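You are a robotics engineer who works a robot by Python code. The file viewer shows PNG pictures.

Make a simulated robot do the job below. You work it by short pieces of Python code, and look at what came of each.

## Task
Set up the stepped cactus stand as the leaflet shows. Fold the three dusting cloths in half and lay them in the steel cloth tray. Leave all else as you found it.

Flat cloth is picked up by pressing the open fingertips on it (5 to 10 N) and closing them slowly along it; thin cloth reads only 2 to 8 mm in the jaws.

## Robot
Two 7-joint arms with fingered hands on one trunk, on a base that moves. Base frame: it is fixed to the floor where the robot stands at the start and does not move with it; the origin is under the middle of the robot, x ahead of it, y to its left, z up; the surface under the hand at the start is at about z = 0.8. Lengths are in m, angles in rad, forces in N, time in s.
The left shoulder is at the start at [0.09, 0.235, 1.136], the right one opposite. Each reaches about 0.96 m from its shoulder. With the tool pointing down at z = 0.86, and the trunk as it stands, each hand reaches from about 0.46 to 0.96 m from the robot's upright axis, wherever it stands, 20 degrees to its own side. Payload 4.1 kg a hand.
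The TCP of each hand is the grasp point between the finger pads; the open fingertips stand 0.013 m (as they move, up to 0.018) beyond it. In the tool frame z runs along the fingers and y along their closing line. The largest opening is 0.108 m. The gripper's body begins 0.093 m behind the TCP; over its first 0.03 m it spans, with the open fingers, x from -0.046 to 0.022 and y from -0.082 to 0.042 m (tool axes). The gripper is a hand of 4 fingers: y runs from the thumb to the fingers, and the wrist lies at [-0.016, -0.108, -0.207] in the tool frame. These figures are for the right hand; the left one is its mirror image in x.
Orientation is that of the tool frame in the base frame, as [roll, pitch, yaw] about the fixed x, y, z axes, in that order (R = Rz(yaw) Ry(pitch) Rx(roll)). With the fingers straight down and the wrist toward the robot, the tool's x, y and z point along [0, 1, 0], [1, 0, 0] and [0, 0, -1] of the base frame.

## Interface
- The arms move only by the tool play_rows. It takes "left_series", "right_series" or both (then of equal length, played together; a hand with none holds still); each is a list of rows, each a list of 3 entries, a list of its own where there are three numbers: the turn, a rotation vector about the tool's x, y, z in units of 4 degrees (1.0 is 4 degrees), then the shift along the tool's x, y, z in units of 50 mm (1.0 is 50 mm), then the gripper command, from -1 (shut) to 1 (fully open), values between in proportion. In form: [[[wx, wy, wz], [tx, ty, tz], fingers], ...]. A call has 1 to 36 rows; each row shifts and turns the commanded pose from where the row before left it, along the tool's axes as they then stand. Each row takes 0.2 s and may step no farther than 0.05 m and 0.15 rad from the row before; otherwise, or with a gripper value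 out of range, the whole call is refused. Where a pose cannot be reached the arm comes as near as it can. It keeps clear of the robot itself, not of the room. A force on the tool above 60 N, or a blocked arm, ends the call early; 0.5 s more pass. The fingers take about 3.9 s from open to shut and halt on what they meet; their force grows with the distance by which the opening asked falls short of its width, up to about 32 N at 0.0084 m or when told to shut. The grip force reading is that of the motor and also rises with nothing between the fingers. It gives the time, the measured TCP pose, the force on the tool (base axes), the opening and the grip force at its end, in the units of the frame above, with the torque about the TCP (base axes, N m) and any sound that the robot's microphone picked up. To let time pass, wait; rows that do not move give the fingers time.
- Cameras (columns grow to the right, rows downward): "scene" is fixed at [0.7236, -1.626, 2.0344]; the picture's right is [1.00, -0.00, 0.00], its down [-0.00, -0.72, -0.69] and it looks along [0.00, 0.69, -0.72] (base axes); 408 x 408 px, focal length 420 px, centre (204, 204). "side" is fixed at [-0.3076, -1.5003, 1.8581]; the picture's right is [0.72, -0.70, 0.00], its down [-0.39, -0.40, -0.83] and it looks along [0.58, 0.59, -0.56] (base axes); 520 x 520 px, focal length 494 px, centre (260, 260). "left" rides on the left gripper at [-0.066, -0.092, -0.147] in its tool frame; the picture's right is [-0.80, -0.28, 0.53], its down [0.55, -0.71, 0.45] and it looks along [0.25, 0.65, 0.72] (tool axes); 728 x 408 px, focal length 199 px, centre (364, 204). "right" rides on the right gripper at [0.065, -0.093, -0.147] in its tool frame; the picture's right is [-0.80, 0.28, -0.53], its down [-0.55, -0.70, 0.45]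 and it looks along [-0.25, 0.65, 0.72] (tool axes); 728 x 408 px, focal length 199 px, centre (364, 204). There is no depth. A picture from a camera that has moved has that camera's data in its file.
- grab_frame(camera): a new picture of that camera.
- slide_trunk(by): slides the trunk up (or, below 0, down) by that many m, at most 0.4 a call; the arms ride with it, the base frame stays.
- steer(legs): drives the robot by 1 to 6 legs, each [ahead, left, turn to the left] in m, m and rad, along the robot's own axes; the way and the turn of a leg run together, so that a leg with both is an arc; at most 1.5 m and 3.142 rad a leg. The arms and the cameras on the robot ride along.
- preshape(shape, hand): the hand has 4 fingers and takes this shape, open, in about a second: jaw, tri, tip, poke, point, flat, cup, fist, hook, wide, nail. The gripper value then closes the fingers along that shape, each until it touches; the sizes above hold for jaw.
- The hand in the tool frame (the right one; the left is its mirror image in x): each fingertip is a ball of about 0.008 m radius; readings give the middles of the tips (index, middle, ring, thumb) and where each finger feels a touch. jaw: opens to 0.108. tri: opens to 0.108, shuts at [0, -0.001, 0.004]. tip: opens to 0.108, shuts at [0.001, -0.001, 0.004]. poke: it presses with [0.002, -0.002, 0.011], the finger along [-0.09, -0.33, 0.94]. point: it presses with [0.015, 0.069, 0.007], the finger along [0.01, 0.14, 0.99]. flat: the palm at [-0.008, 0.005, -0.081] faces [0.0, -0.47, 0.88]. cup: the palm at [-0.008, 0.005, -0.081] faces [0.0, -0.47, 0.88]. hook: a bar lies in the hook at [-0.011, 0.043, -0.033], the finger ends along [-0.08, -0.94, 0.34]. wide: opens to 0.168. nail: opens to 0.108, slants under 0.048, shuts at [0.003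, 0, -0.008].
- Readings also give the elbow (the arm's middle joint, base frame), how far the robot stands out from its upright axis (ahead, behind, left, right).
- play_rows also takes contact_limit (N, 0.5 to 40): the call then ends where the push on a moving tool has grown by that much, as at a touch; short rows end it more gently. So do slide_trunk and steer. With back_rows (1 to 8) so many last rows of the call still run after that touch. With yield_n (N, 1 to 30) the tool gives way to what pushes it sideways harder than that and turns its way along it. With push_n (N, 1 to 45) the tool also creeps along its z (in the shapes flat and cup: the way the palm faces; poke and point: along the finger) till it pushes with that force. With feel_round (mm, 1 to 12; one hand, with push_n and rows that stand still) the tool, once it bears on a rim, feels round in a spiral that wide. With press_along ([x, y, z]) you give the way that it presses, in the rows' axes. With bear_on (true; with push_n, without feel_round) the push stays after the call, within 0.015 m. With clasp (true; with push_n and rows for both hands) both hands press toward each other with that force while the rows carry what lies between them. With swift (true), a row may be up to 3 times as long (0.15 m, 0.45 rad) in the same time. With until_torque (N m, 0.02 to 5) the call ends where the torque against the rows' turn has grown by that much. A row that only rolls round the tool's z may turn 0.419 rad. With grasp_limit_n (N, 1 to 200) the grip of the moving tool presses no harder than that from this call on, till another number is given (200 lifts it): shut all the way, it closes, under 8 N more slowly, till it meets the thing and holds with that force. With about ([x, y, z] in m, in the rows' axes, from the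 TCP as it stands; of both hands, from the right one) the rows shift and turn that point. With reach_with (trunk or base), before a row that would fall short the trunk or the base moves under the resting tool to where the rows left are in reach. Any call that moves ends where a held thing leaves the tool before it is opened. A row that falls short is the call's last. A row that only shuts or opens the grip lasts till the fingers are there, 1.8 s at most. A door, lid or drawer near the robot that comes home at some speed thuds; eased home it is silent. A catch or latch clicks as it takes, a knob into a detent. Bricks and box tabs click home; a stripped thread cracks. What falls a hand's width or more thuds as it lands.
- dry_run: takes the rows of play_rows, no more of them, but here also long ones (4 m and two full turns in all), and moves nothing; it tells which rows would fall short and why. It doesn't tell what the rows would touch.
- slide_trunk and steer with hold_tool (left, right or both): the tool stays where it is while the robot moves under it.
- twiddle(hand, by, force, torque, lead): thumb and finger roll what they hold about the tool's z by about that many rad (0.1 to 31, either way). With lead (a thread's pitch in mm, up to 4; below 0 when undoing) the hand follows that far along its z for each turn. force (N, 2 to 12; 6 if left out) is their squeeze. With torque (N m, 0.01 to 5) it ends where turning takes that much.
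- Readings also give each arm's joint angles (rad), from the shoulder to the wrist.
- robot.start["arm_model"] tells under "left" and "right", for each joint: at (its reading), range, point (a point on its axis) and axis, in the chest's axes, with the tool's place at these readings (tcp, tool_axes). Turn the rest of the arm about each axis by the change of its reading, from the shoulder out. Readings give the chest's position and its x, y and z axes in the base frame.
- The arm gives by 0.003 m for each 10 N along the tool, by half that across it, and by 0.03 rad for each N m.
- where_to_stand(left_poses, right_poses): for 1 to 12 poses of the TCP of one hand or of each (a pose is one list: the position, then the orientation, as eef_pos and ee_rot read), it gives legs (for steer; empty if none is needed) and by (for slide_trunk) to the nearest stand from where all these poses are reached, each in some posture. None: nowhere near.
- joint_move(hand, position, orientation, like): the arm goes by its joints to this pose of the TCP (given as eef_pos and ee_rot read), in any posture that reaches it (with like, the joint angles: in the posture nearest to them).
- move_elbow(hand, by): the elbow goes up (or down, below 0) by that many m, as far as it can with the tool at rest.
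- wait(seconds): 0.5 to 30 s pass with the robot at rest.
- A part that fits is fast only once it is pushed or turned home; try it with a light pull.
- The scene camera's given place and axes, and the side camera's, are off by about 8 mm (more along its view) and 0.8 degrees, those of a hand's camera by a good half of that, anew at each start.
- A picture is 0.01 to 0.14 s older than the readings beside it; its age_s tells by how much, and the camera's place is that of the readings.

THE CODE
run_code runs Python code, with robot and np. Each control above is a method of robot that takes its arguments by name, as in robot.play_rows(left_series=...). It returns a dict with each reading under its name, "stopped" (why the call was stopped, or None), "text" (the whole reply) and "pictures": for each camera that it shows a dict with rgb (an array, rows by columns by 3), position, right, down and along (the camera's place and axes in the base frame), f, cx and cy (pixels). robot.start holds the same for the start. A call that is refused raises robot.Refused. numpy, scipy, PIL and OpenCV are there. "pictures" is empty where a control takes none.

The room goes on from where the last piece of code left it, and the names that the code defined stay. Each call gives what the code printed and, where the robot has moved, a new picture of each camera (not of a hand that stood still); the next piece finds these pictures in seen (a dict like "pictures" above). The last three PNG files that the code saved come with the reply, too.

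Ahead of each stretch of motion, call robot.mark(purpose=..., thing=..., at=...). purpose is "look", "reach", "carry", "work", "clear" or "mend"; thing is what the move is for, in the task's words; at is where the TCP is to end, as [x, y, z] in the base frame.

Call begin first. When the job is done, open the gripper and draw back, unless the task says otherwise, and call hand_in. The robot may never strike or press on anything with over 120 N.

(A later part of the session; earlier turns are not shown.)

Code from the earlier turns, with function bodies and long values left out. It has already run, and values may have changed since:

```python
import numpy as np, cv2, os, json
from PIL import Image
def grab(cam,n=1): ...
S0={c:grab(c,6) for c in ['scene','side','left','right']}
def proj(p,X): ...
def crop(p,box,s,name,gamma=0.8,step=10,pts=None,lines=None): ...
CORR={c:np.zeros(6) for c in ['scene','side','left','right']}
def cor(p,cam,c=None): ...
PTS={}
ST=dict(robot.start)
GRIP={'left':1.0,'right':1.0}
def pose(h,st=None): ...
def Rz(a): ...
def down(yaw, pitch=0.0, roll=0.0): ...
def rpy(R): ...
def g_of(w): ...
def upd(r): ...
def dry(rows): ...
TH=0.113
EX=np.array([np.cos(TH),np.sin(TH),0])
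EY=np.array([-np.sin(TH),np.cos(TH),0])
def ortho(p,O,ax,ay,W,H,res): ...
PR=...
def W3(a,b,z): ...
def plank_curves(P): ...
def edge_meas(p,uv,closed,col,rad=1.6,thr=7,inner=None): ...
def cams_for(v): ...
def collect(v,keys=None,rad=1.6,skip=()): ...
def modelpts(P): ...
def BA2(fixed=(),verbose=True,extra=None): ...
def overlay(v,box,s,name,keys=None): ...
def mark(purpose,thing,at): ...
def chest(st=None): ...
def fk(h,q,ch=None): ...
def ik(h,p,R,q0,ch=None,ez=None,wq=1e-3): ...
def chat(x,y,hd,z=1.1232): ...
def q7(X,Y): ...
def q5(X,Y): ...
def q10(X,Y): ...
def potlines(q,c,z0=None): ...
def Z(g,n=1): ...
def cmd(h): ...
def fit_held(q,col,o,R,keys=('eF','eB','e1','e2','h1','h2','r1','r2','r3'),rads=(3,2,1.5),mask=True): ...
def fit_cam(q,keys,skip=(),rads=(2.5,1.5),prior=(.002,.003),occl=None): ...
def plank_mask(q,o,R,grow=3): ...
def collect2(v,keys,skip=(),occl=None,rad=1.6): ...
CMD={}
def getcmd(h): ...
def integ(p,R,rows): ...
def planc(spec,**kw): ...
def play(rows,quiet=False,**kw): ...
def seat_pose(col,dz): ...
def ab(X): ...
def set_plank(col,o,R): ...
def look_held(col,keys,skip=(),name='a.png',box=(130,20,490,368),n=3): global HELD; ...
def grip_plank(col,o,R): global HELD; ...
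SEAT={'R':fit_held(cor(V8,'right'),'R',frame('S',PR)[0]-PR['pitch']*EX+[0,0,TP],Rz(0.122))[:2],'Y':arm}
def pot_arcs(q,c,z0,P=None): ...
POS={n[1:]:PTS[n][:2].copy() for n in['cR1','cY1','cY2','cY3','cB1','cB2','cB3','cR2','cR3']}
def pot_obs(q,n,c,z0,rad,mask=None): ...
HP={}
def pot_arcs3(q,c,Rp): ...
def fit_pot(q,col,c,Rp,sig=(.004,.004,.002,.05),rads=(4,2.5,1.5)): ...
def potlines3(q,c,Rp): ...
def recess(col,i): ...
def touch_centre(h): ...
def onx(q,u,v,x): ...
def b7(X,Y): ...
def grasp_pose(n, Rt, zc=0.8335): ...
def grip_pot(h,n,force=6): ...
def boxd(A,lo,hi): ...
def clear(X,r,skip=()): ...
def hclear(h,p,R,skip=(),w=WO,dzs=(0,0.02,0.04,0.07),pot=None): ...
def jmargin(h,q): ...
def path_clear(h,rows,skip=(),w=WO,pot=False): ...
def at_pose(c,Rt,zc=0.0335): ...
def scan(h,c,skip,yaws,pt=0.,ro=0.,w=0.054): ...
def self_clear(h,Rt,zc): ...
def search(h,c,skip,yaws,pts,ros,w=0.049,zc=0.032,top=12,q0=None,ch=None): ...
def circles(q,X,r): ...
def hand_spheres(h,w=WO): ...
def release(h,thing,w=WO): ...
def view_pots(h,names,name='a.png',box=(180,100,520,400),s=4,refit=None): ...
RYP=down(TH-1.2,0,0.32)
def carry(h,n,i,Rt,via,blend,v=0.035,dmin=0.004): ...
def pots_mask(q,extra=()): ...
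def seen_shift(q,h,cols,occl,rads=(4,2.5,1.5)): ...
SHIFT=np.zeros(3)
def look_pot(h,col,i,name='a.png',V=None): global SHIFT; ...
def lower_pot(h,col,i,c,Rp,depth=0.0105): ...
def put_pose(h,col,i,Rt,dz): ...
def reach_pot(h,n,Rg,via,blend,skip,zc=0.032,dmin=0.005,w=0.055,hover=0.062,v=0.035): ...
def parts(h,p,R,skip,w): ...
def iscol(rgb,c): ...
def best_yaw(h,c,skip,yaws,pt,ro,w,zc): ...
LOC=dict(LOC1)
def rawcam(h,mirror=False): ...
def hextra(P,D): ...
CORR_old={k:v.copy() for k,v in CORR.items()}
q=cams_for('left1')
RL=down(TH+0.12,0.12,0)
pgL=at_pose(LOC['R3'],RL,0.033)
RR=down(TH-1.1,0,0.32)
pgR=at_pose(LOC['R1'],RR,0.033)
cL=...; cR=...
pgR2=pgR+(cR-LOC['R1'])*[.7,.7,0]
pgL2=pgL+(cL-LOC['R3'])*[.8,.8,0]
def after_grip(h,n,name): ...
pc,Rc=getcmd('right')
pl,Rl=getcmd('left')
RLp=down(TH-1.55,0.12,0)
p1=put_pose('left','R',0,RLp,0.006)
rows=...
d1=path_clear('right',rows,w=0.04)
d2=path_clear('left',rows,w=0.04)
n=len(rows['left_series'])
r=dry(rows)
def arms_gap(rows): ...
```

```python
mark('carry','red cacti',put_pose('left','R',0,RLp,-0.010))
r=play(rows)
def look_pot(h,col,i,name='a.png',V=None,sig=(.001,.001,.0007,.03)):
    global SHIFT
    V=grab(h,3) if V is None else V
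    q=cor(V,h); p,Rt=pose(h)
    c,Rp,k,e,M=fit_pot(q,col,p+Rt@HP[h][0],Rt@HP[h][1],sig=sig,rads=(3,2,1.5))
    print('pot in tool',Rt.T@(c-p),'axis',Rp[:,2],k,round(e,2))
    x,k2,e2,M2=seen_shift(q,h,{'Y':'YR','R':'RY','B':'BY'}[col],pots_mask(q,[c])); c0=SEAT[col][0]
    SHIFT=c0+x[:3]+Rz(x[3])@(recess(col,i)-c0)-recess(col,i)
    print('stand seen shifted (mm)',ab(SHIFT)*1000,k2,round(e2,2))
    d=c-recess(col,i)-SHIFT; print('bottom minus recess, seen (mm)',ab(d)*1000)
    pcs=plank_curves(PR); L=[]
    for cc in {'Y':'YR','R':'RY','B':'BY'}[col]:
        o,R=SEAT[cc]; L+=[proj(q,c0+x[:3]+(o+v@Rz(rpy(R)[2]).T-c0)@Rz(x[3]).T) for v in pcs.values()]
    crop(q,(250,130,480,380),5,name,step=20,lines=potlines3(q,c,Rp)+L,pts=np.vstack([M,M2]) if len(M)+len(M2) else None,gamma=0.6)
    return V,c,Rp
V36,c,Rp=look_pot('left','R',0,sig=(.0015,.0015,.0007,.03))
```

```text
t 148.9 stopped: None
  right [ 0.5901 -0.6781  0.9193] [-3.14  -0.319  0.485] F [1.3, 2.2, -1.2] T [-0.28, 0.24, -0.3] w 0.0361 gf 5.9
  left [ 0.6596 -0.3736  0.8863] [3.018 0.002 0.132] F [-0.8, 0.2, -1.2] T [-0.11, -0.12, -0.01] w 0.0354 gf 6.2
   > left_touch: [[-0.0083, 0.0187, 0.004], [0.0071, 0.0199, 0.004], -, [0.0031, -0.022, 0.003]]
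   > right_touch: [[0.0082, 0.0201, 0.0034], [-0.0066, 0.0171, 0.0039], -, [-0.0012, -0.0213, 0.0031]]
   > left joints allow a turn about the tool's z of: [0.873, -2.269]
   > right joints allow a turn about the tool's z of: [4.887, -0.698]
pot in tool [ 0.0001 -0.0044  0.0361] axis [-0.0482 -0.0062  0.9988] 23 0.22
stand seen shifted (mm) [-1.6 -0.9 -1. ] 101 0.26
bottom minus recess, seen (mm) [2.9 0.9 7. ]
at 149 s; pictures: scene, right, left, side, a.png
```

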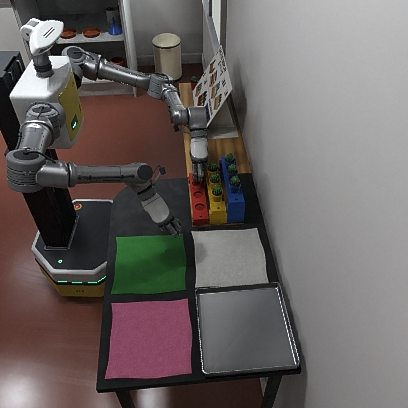

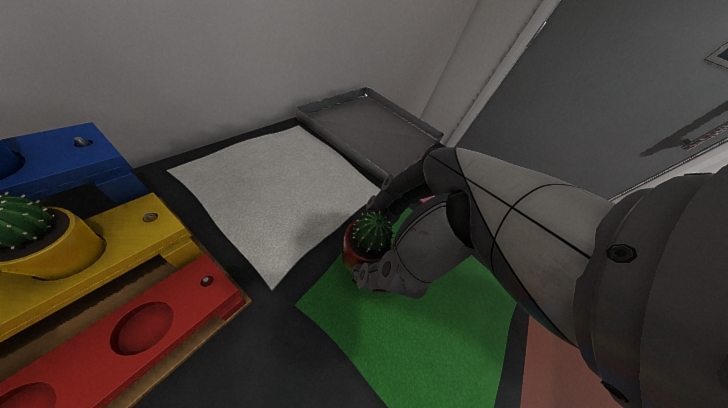

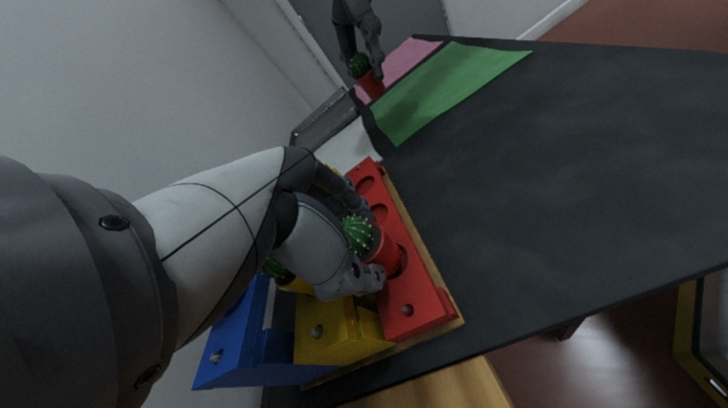

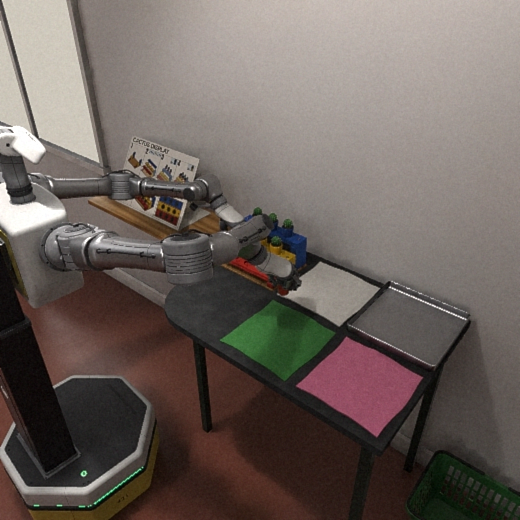

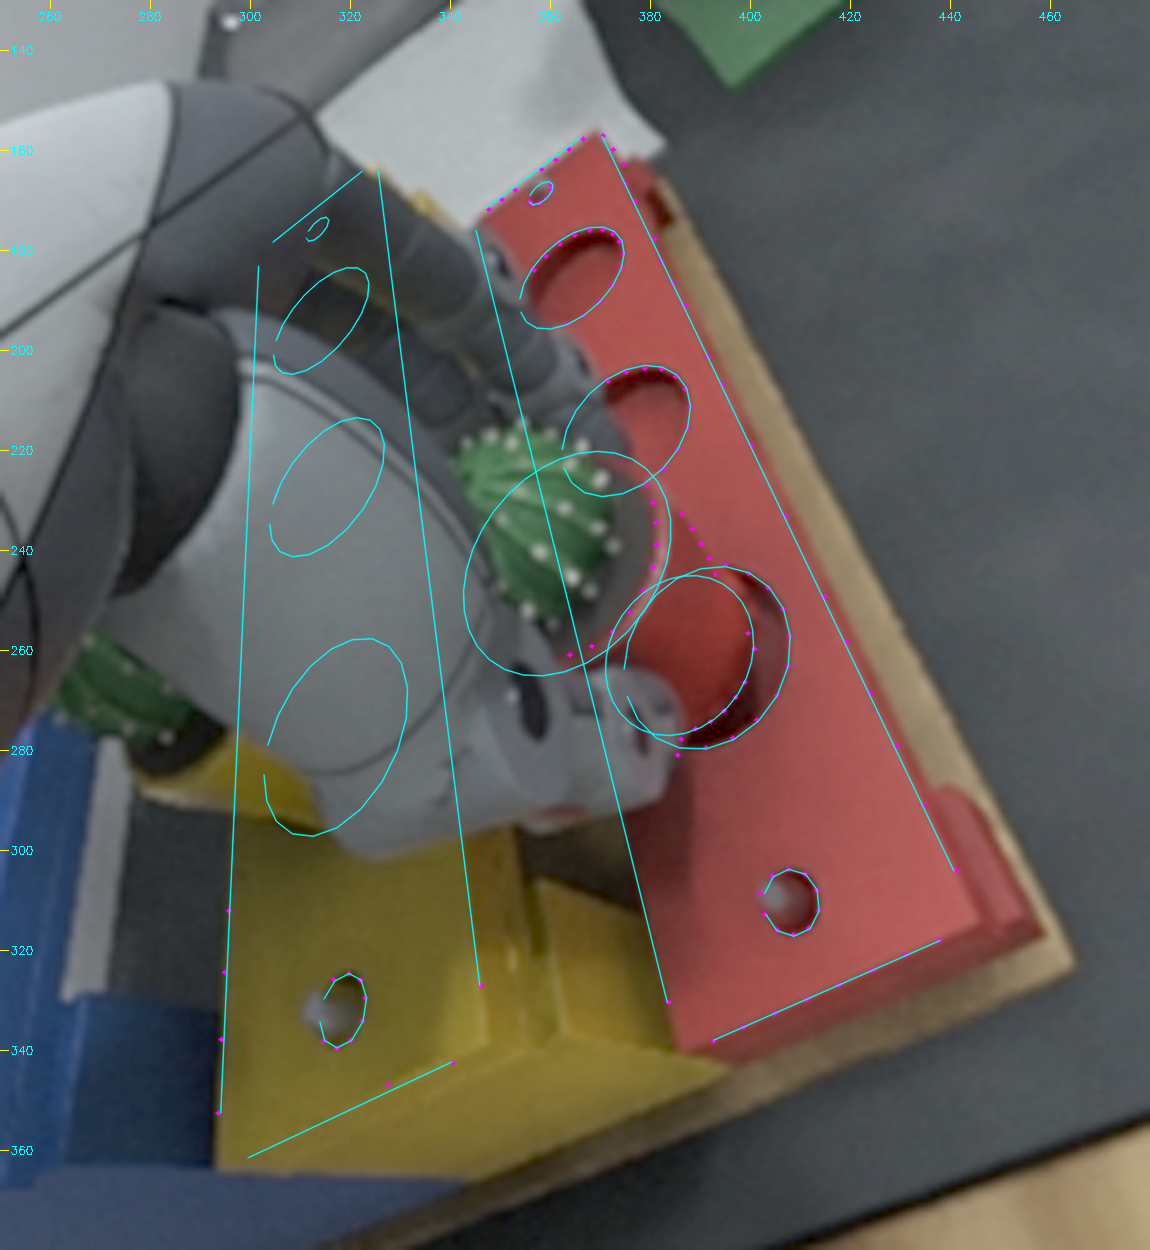

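```python
VC1=grab('right',6)
r=lower_pot('left','R',0,c+Rp[:,2]*[.004,.004,0],np.eye(3))
HP['left']=(HP['left'][0],RLp.T@Rp)
V37,c,Rp=look_pot('left','R',0)
LOC['R3']=recess('R',0)-[0,0,.01]
out=[]
for pt in(-0.1,0,0.1):
    for ro in(0.2,0.27,0.33):
        a_=best_yaw('left',LOC['R2'],('R2',),np.arange(-0.2,1.0,0.1),pt,ro,0.055,0.034)
        b_=best_yaw('left',recess('R',1)-[0,0,.01],(),np.arange(-1.5,-0.9,0.05),pt,ro,0.051,0.034)
        Rt=down(TH+a_[2],pt,ro); qq,e,J=ik('left',at_pose(LOC['R2'],Rt),Rt,np.array([1.2,0.9,-0.9,1.8,0.9,-1.4,1.3]))
        print(pt,ro,'self',round(self_clear('left',down(0,pt,ro),0.034)*1000),[(round(float(d)*1000),k,y) for d,k,y in(a_,b_)],qq.round(2),round(e,4))
```

```text
t 150.4 stopped: None
  left [ 0.6568 -0.3752  0.8703] [3.018 0.    0.133] F [0.2, 0.1, 1.8] T [-0.03, -0.02, -0.02] w 0.0378 gf 5.8
   > left_touch: [[-0.0075, 0.0189, 0.0032], [0.0087, 0.0197, 0.0048], -, [0.0014, -0.022, 0.0027]]
   > right_touch: [[0.0084, 0.0199, 0.0028], [-0.0081, 0.0185, 0.0034], -, [-0.0004, -0.0207, 0.0013]]
   > left joints allow a turn about the tool's z of: [0.873, -2.094]
pot in tool [ 0.0006 -0.004   0.036 ] axis [-0.0468 -0.0061  0.9989] 13 0.09
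stand seen shifted (mm) [-1.8 -1.6 -0.8] 93 0.25
bottom minus recess, seen (mm) [ 0.7 -0.1 -9. ]
-0.1 0.2 self 4 [(19, 'top', 0.5), (5, 'R3', -1.25)] [ 0.75  1.46 -1.03  1.77  0.89 -1.22  1.23] 0.0
-0.1 0.27 self 4 [(19, 'top', 0.6), (6, 'plY', -1.2)] [ 0.79  1.41 -1.04  1.74  0.87 -1.36  1.28] 0.0
-0.1 0.33 self 4 [(15, 'leaf', 0.8), (7, 'plY', -1.2)] [ 0.84  1.33 -1.05  1.67  0.88 -1.54  1.38] 0.0
0 0.2 self 6 [(23, 'top', 0.7), (4, 'R3', -1.2)] [ 0.74  1.43 -1.02  1.8   0.77 -1.36  1.48] 0.0
0 0.27 self 6 [(21, 'leaf', 0.7), (5, 'R3', -1.2)] [ 0.77  1.4  -1.05  1.78  0.76 -1.43  1.44] 0.0
0 0.33 self 5 [(17, 'leaf', 0.9), (5, 'R3', -1.2)] [ 0.83  1.31 -1.07  1.69  0.8  -1.62  1.53] 0.0
0.1 0.2 self 6 [(22, 'leaf', 0.7), (4, 'R3', -1.15)] [ 0.7   1.43 -1.03  1.84  0.64 -1.37  1.56] 0.0
0.1 0.27 self 5 [(19, 'leaf', 0.8), (5, 'R3', -1.15)] [ 0.76  1.37 -1.06  1.79  0.66 -1.52  1.58] 0.0
0.1 0.33 self 5 [(16, 'leaf', 0.8), (6, 'R3', -1.15)] [ 0.79  1.34 -1.09  1.77  0.66 -1.57  1.55] 0.0
at 150 s; pictures: scene, left, side, a.png
```

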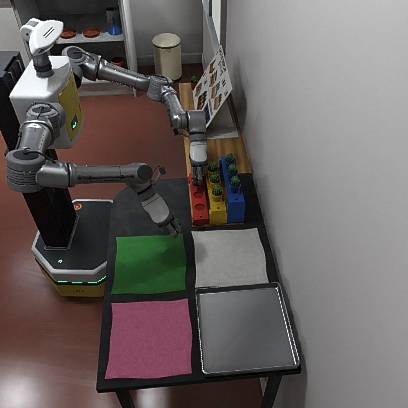

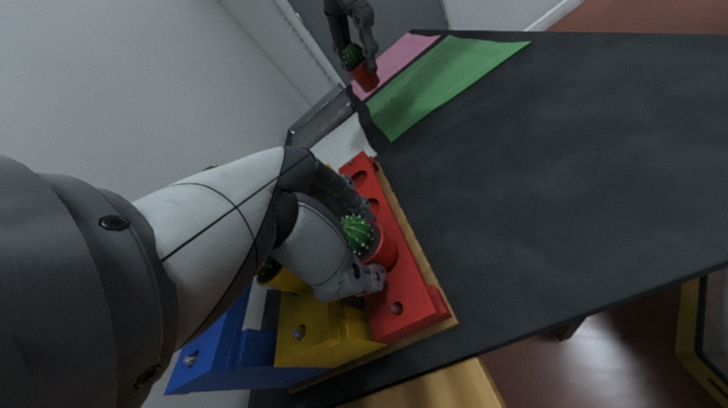

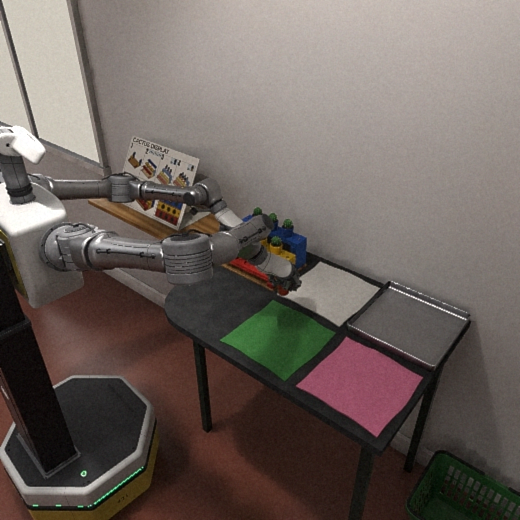

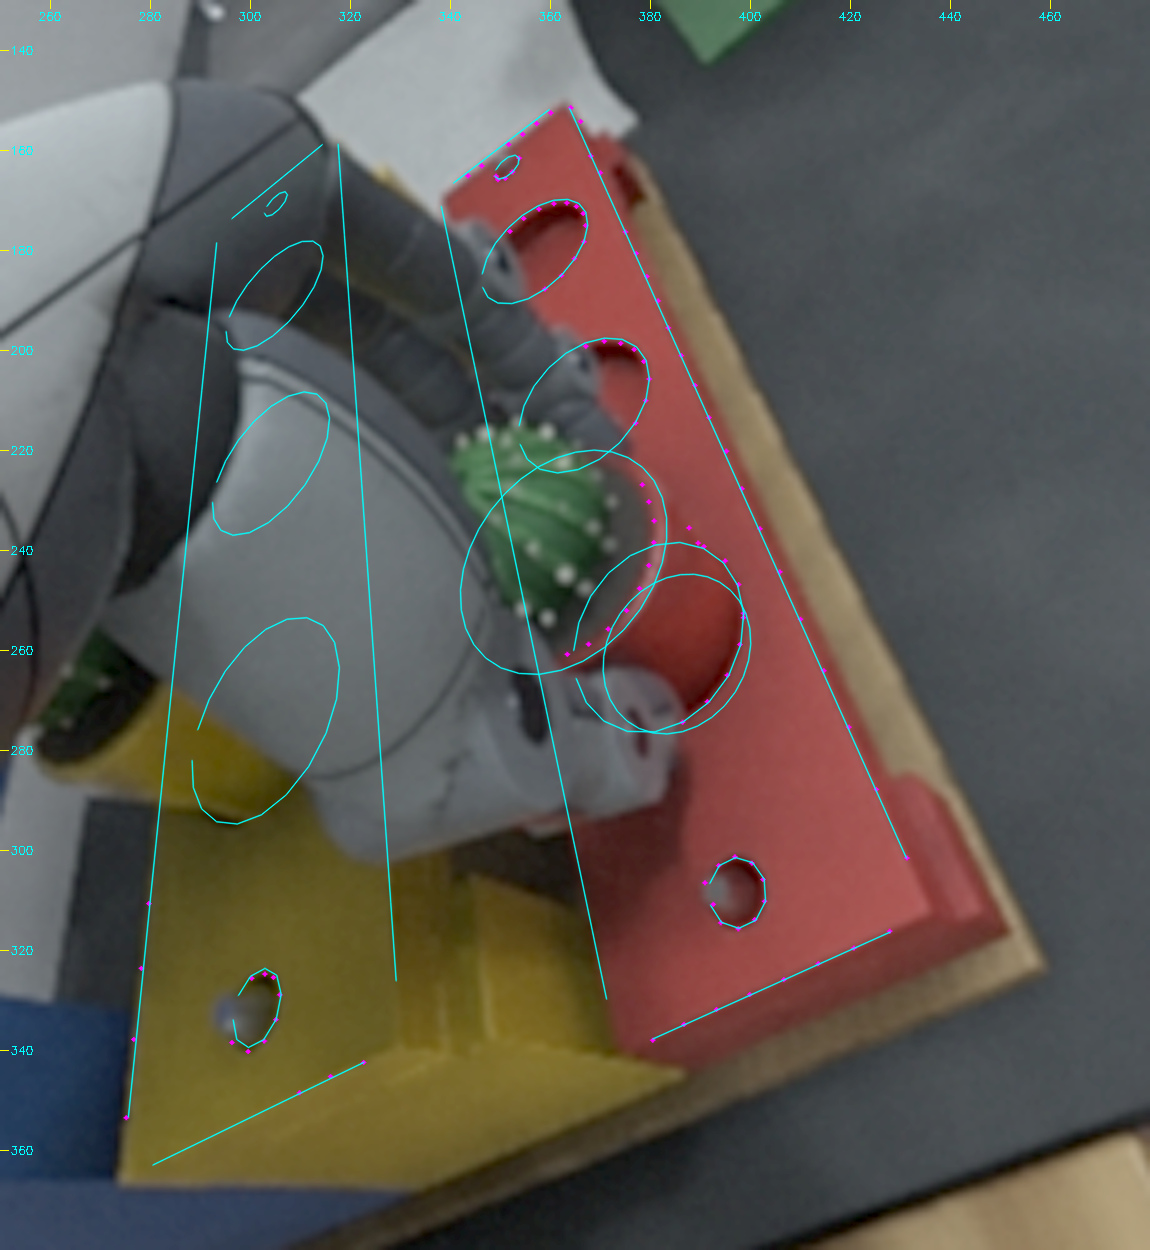

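```python
release('left','red cactus',0.055)
pl,Rl=getcmd('left'); Rg=down(TH+0.6,-0.08,0.28)
print(parts('left',at_pose(LOC['R2'],Rg,0.034),Rg,('R2',),0.056))
pg,c=reach_pot('left','R2',Rg,lambda pg:[(pl+[0,0,0.066]-0.008*EX,None),(W3(0.55,-0.30,0.95),down(TH-1.3,0.1,0.03),g_of(0.057)),(W3(0.55,0.12,0.96),down(TH-0.2,0,0.2)),(pg+[0,0,0.12]-0.04*EX,down(TH+0.5,-0.08,0.28))],[0.012,0.06,0.1,0.05],skip=('R3',),zc=0.034,w=0.057,v=0.04)
```

```text
{'thumb': (28, 'leaf'), 'index': (19, 'leaf'), 'mid': (24, 'top'), 'ring': (52, 'leaf'), 'palm': (19, 'leaf'), 'cam': (57, 'leaf')}
path clearance (0.0108, 'Y3', 0)
at grasp (np.float64(0.01888201952448485), 'leaf')
31 rows: every row is in reach
left fingertips at the last pose, as now bent (base frame): [[0.651, 0.448, 0.828], [0.639, 0.464, 0.833], [0.612, 0.438, 0.903], [0.59, 0.412, 0.838]]
t 158.8 stopped: None
  left [0.62   0.4331 0.8989] [-3.056 -0.282  2.257] F [0.6, -0.4, -1.5] T [0.17, 0.09, -0.02] w 0.0563 gf 0.0
   > right_touch: [[0.0085, 0.0197, 0.003], [-0.007, 0.0174, 0.0042], -, [-0.0002, -0.0212, 0.0037]]
   > left joints allow a turn about the tool's z of: [2.269, -2.094]
refit R2 [-0.0012 -0.0012  0.    ] 14 0.27
at 159 s; pictures: scene, left, side, c.png
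```

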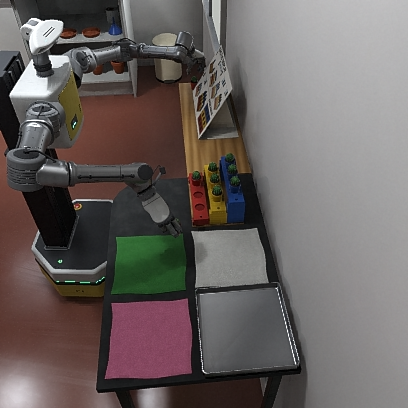

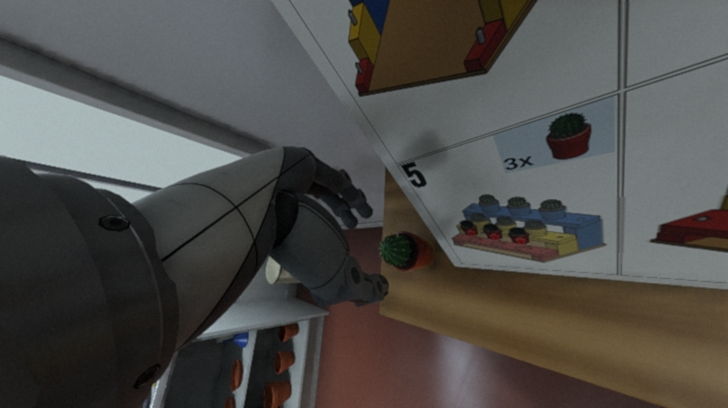

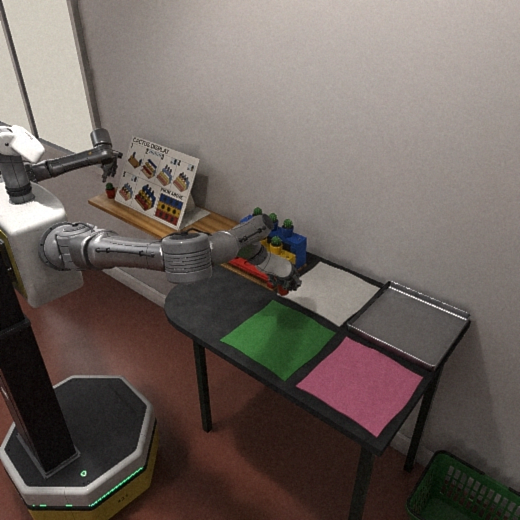

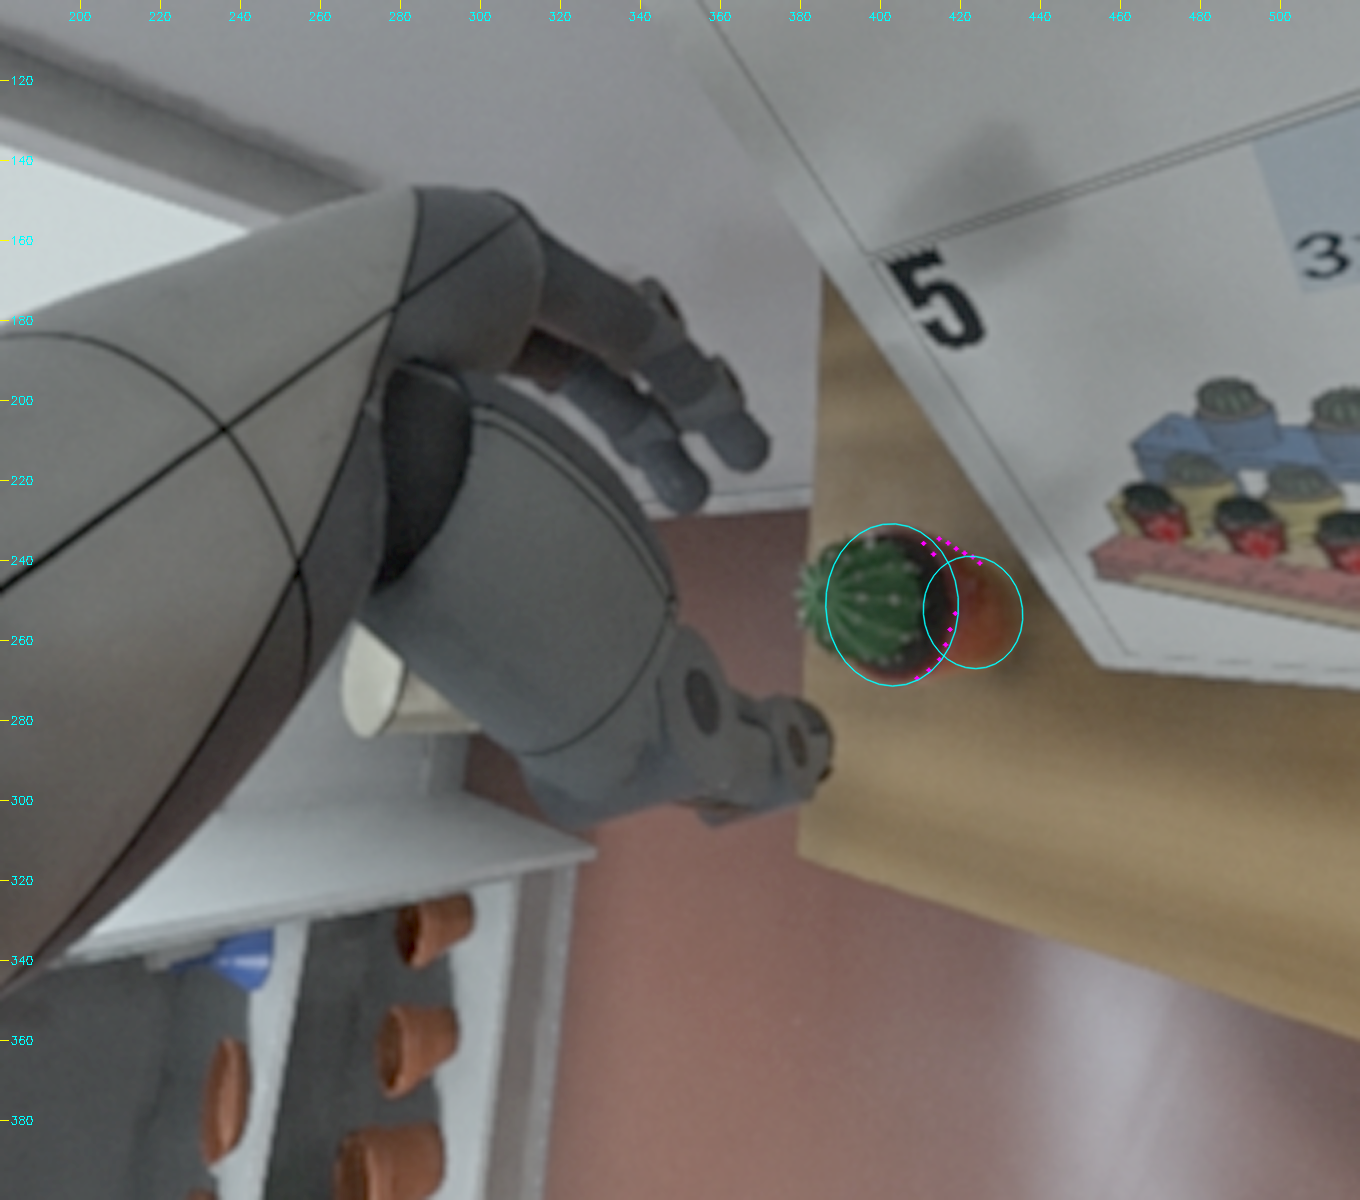

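```python
r=play(planc({'left':[(pg+(c-LOC['R2'])*[.8,.8,0],Rg)]},v=0.012,acc=0.5))
if 'left_touch' not in r['text']:
    r=play({'left_series':Z(-1,1)},grasp_limit_n=6)
    if r['left_grasp_force']<3.5: r=play({'left_series':Z(-1,3)},grasp_limit_n=6)
    after_grip('left','R2','c.png'); print(r['left_fingertips'])
    if 0.028<r['left_gripper_width']<0.046 and sum(t is not None for t in r['left_touch'])==3:
        LOC.pop('R2'); pl,Rl=getcmd('left')
        RLp=down(TH-1.22,-0.08,0.28); p1=put_pose('left','R',1,RLp,0.006)-0.002*EX-0.0012*EY
        rows=planc({'left':[(pl+[0,0,0.07]-0.01*EX,None),(W3(0.56,0.27,0.94),down(TH+0.35,-0.08,0.28)),(W3(0.53,-0.30,0.93),down(TH-1.0,-0.08,0.28)),(p1+[0,0,0.018]-0.08*EX,RLp),(p1+[0,0,0.014],RLp),(p1,RLp)]},v=0.04,blend=[0.03,0.08,0.08,0.03,0.008],acc=0.25)
        d2=path_clear('left',rows,w=0.04); d3=path_clear('left',rows,w=0.04,pot=True); gap=arms_gap(rows)
        if 'every row' in dry(rows)['text'] and d2>0.004 and d3>0.002 and gap>0.17:
            mark('carry','red cactus',put_pose('left','R',1,RLp,-0.010))
            play(rows)
            V38,c,Rp=look_pot('left','R',1,sig=(.0015,.0015,.0007,.03))
```

```text
t 160.7 stopped: None
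  left [0.6194 0.432  0.837 ] [-3.056 -0.282  2.257] F [1.1, 0.4, -1.7] T [-0.01, 0.05, 0.01] w 0.0563 gf 0.0
   > right_touch: [[0.0079, 0.0199, 0.0027], [-0.0073, 0.0186, 0.0039], -, [-0.0004, -0.0207, 0.0011]]
   > left joints allow a turn about the tool's z of: [2.269, -2.094]
t 162.4 stopped: None
  left [0.6194 0.4319 0.8372] [-3.056 -0.282  2.257] F [1.0, 0.4, -1.6] T [-0.03, 0.05, 0.01] w 0.0363 gf 6.0
   > left_touch: [[-0.0069, 0.0203, 0.0055], [0.0073, 0.0204, 0.0029], -, [0.0013, -0.0212, 0.0025]]
   > right_touch: [[0.0077, 0.0202, 0.0024], [-0.007, 0.0185, 0.0039], -, [-0.0012, -0.0208, 0.0019]]
   > left joints allow a turn about the tool's z of: [2.269, -2.094]
pot [0.6657 0.3586 0.7999] was [0.663  0.3605 0.8   ] axis [-0.0008 -0.0074  1.    ] 6 0.13 in tool [-0.0117  0.0039  0.0352]
[[-0.01, 0.0249, 0.0034], [0.0095, 0.0249, 0.0037], [0.0268, -0.0069, -0.0654], [0.0023, -0.0272, 0.0034]]
path clearance (0.0157, 'R3', 29)
path clearance (0.0054, 'top', 0)
arm centre-line gap 0.216 {'left': array([ 1.39, -0.07, -1.11,  1.16,  0.81, -1.21,  0.27]), 'right': array([ 1.51,  1.72, -1.71,  1.88, -2.1 ,  1.02, -1.23])}
30 rows: every row is in reach
left fingertips at the last pose, as now bent (base frame): [[0.67, -0.467, 0.879], [0.687, -0.458, 0.884], [0.673, -0.436, 0.958], [0.656, -0.415, 0.887]]
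t 169.7 stopped: None
  left [ 0.6669 -0.4413  0.8876] [-3.058 -0.275  0.441] F [0.9, 0.9, -2.0] T [-0.22, 0.14, 0.02] w 0.0359 gf 6.2
   > left_touch: [[-0.0081, 0.019, 0.0052], [0.0075, 0.0201, 0.0027], -, [0.0014, -0.0217, 0.0031]]
   > right_touch: [[0.0081, 0.0198, 0.0032], [-0.0063, 0.0185, 0.0035], -, [-0.001, -0.0222, 0.0026]]
   > left joints allow a turn about the tool's z of: [0.698, -0.873]
pot in tool [-0.0109  0.0029  0.0354] axis [-0.0313 -0.0113  0.9994] 24 0.27
stand seen shifted (mm) [-1.1 -1.1 -1.4] 118 0.32
bottom minus recess, seen (mm) [0.6 0.8 8. ]
at 170 s; pictures: scene, left, side, c.png, a.png
```

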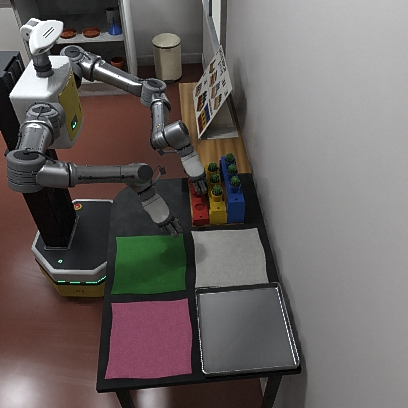

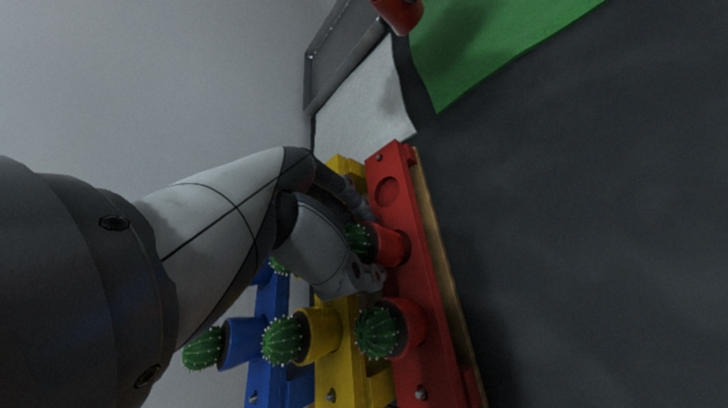

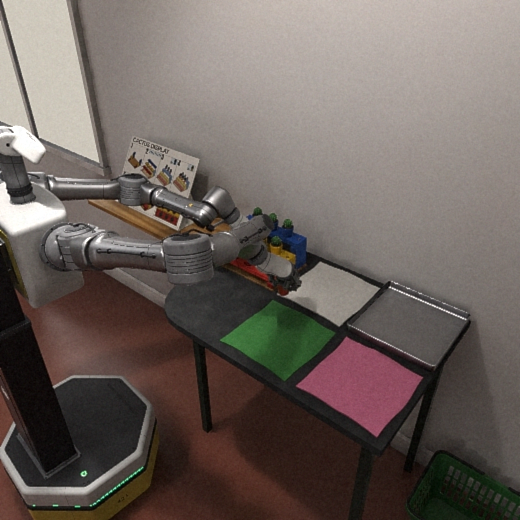

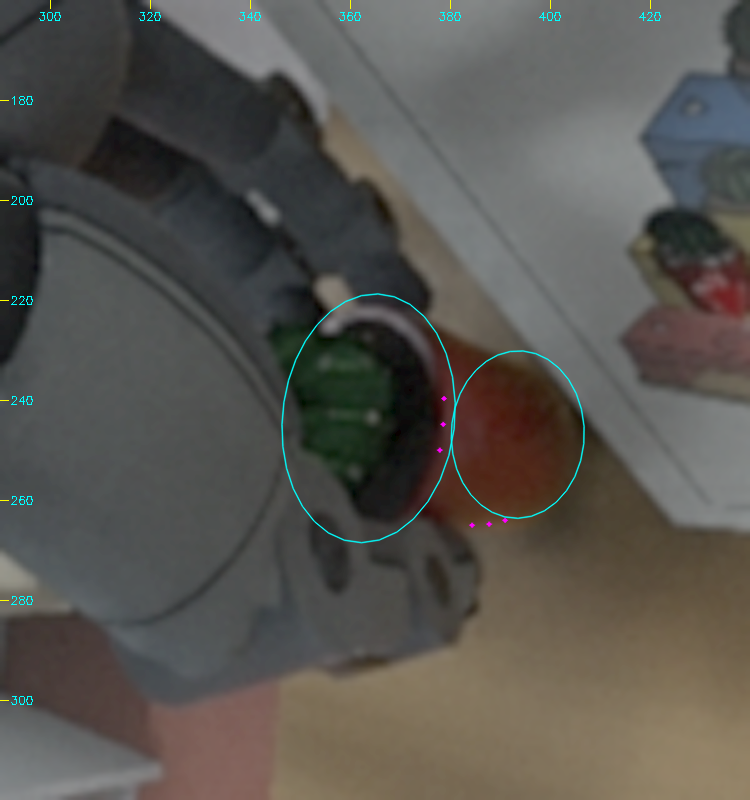

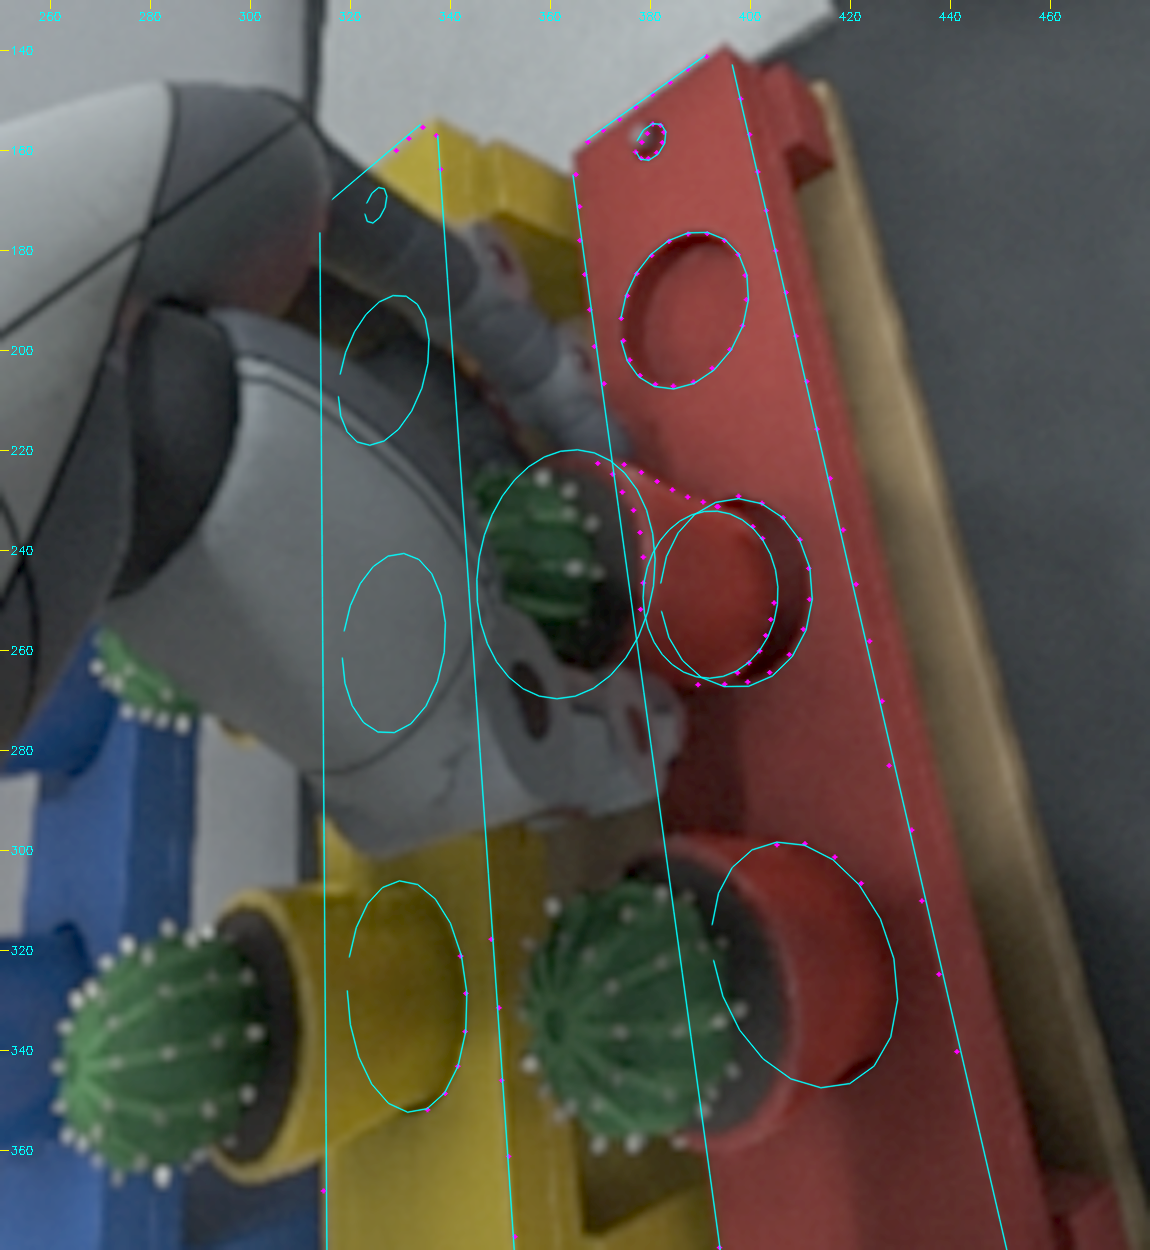

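```python
r=lower_pot('left','R',1,c+Rp[:,2]*[.004,.004,0],np.eye(3))
HP['left']=(HP['left'][0],RLp.T@Rp)
V39,c,Rp=look_pot('left','R',1,name='c.png')
LOC['R2']=recess('R',1)-[0,0,.01]
def topview(q,a0,a1,b0,b1,z=0.803,res=0.0005,gamma=0.7,grid=0.05,pts=None,lines=None):
    # up = +a (away from the robot), left = +b
    im=ortho(q,W3(a1,b1,z),-EY,-EX,b1-b0,a1-a0,res); im=(255*(im/255.)**gamma).astype(np.uint8)
    T=lambda a,b:(int(round((b1-b)/res)),int(round((a1-a)/res)))
    for b in np.arange(np.ceil(b0/grid)*grid,b1,grid):
        x=T(a1,b)[0]; cv2.line(im,(x,0),(x,10),(255,255,0),1); cv2.putText(im,'%.2f'%b,(x-20,22),0,0.42,(0,255,255),1)
    for a in np.arange(np.ceil(a0/grid)*grid,a1,grid):
        y=T(a,b1)[1]; cv2.line(im,(0,y),(10,y),(255,255,0),1); cv2.putText(im,'%.2f'%a,(12,y+4),0,0.42,(0,255,255),1)
    if pts is not None:
        for a,b in pts: cv2.circle(im,T(a,b),3,(255,0,255),-1)
    if lines is not None:
        for L in lines: cv2.polylines(im,[np.array([T(a,b) for a,b in L],np.int32)],False,(0,255,255),1)
    return im
Image.fromarray(topview(cor(S0['scene'],'scene'),0.24,0.89,-1.28,-0.63)).save('a.png')
crop(VC1,(150,70,480,330),4,'b.png',gamma=0.6,step=20)
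```

```text
t 171.7 stopped: stopped in row 5 (left hand): the force on the tool changed by as much as was asked; the commanded pose now lies on the row's line, as far along as the tool got
  left [ 0.666  -0.4424  0.8711] [-3.058 -0.275  0.441] F [0.3, -0.5, 0.2] T [0.04, 0.11, 0.1] w 0.037 gf 5.8
   > left_touch: [[-0.0078, 0.0187, 0.0054], [0.0066, 0.02, 0.0029], -, [0.0016, -0.0221, 0.0031]]
   > right_touch: [[0.0075, 0.02, 0.0031], [-0.0068, 0.0172, 0.0043], -, [-0.0006, -0.022, 0.0024]]
   > left joints allow a turn about the tool's z of: [0.698, -0.873]
   > stopped in row 5 (left hand): the force on the tool changed by as much as was asked; the commanded pose now lies on the row's line, as far along as the tool got
pot in tool [-0.0079  0.0058  0.0358] axis [-0.0866 -0.0008  0.9962] 24 0.28
stand seen shifted (mm) [-1.2 -0.9 -1.2] 95 0.29
bottom minus recess, seen (mm) [ 3.6 -2.  -8.6]
at 172 s; pictures: scene, left, side, c.png, a.png, b.png
```

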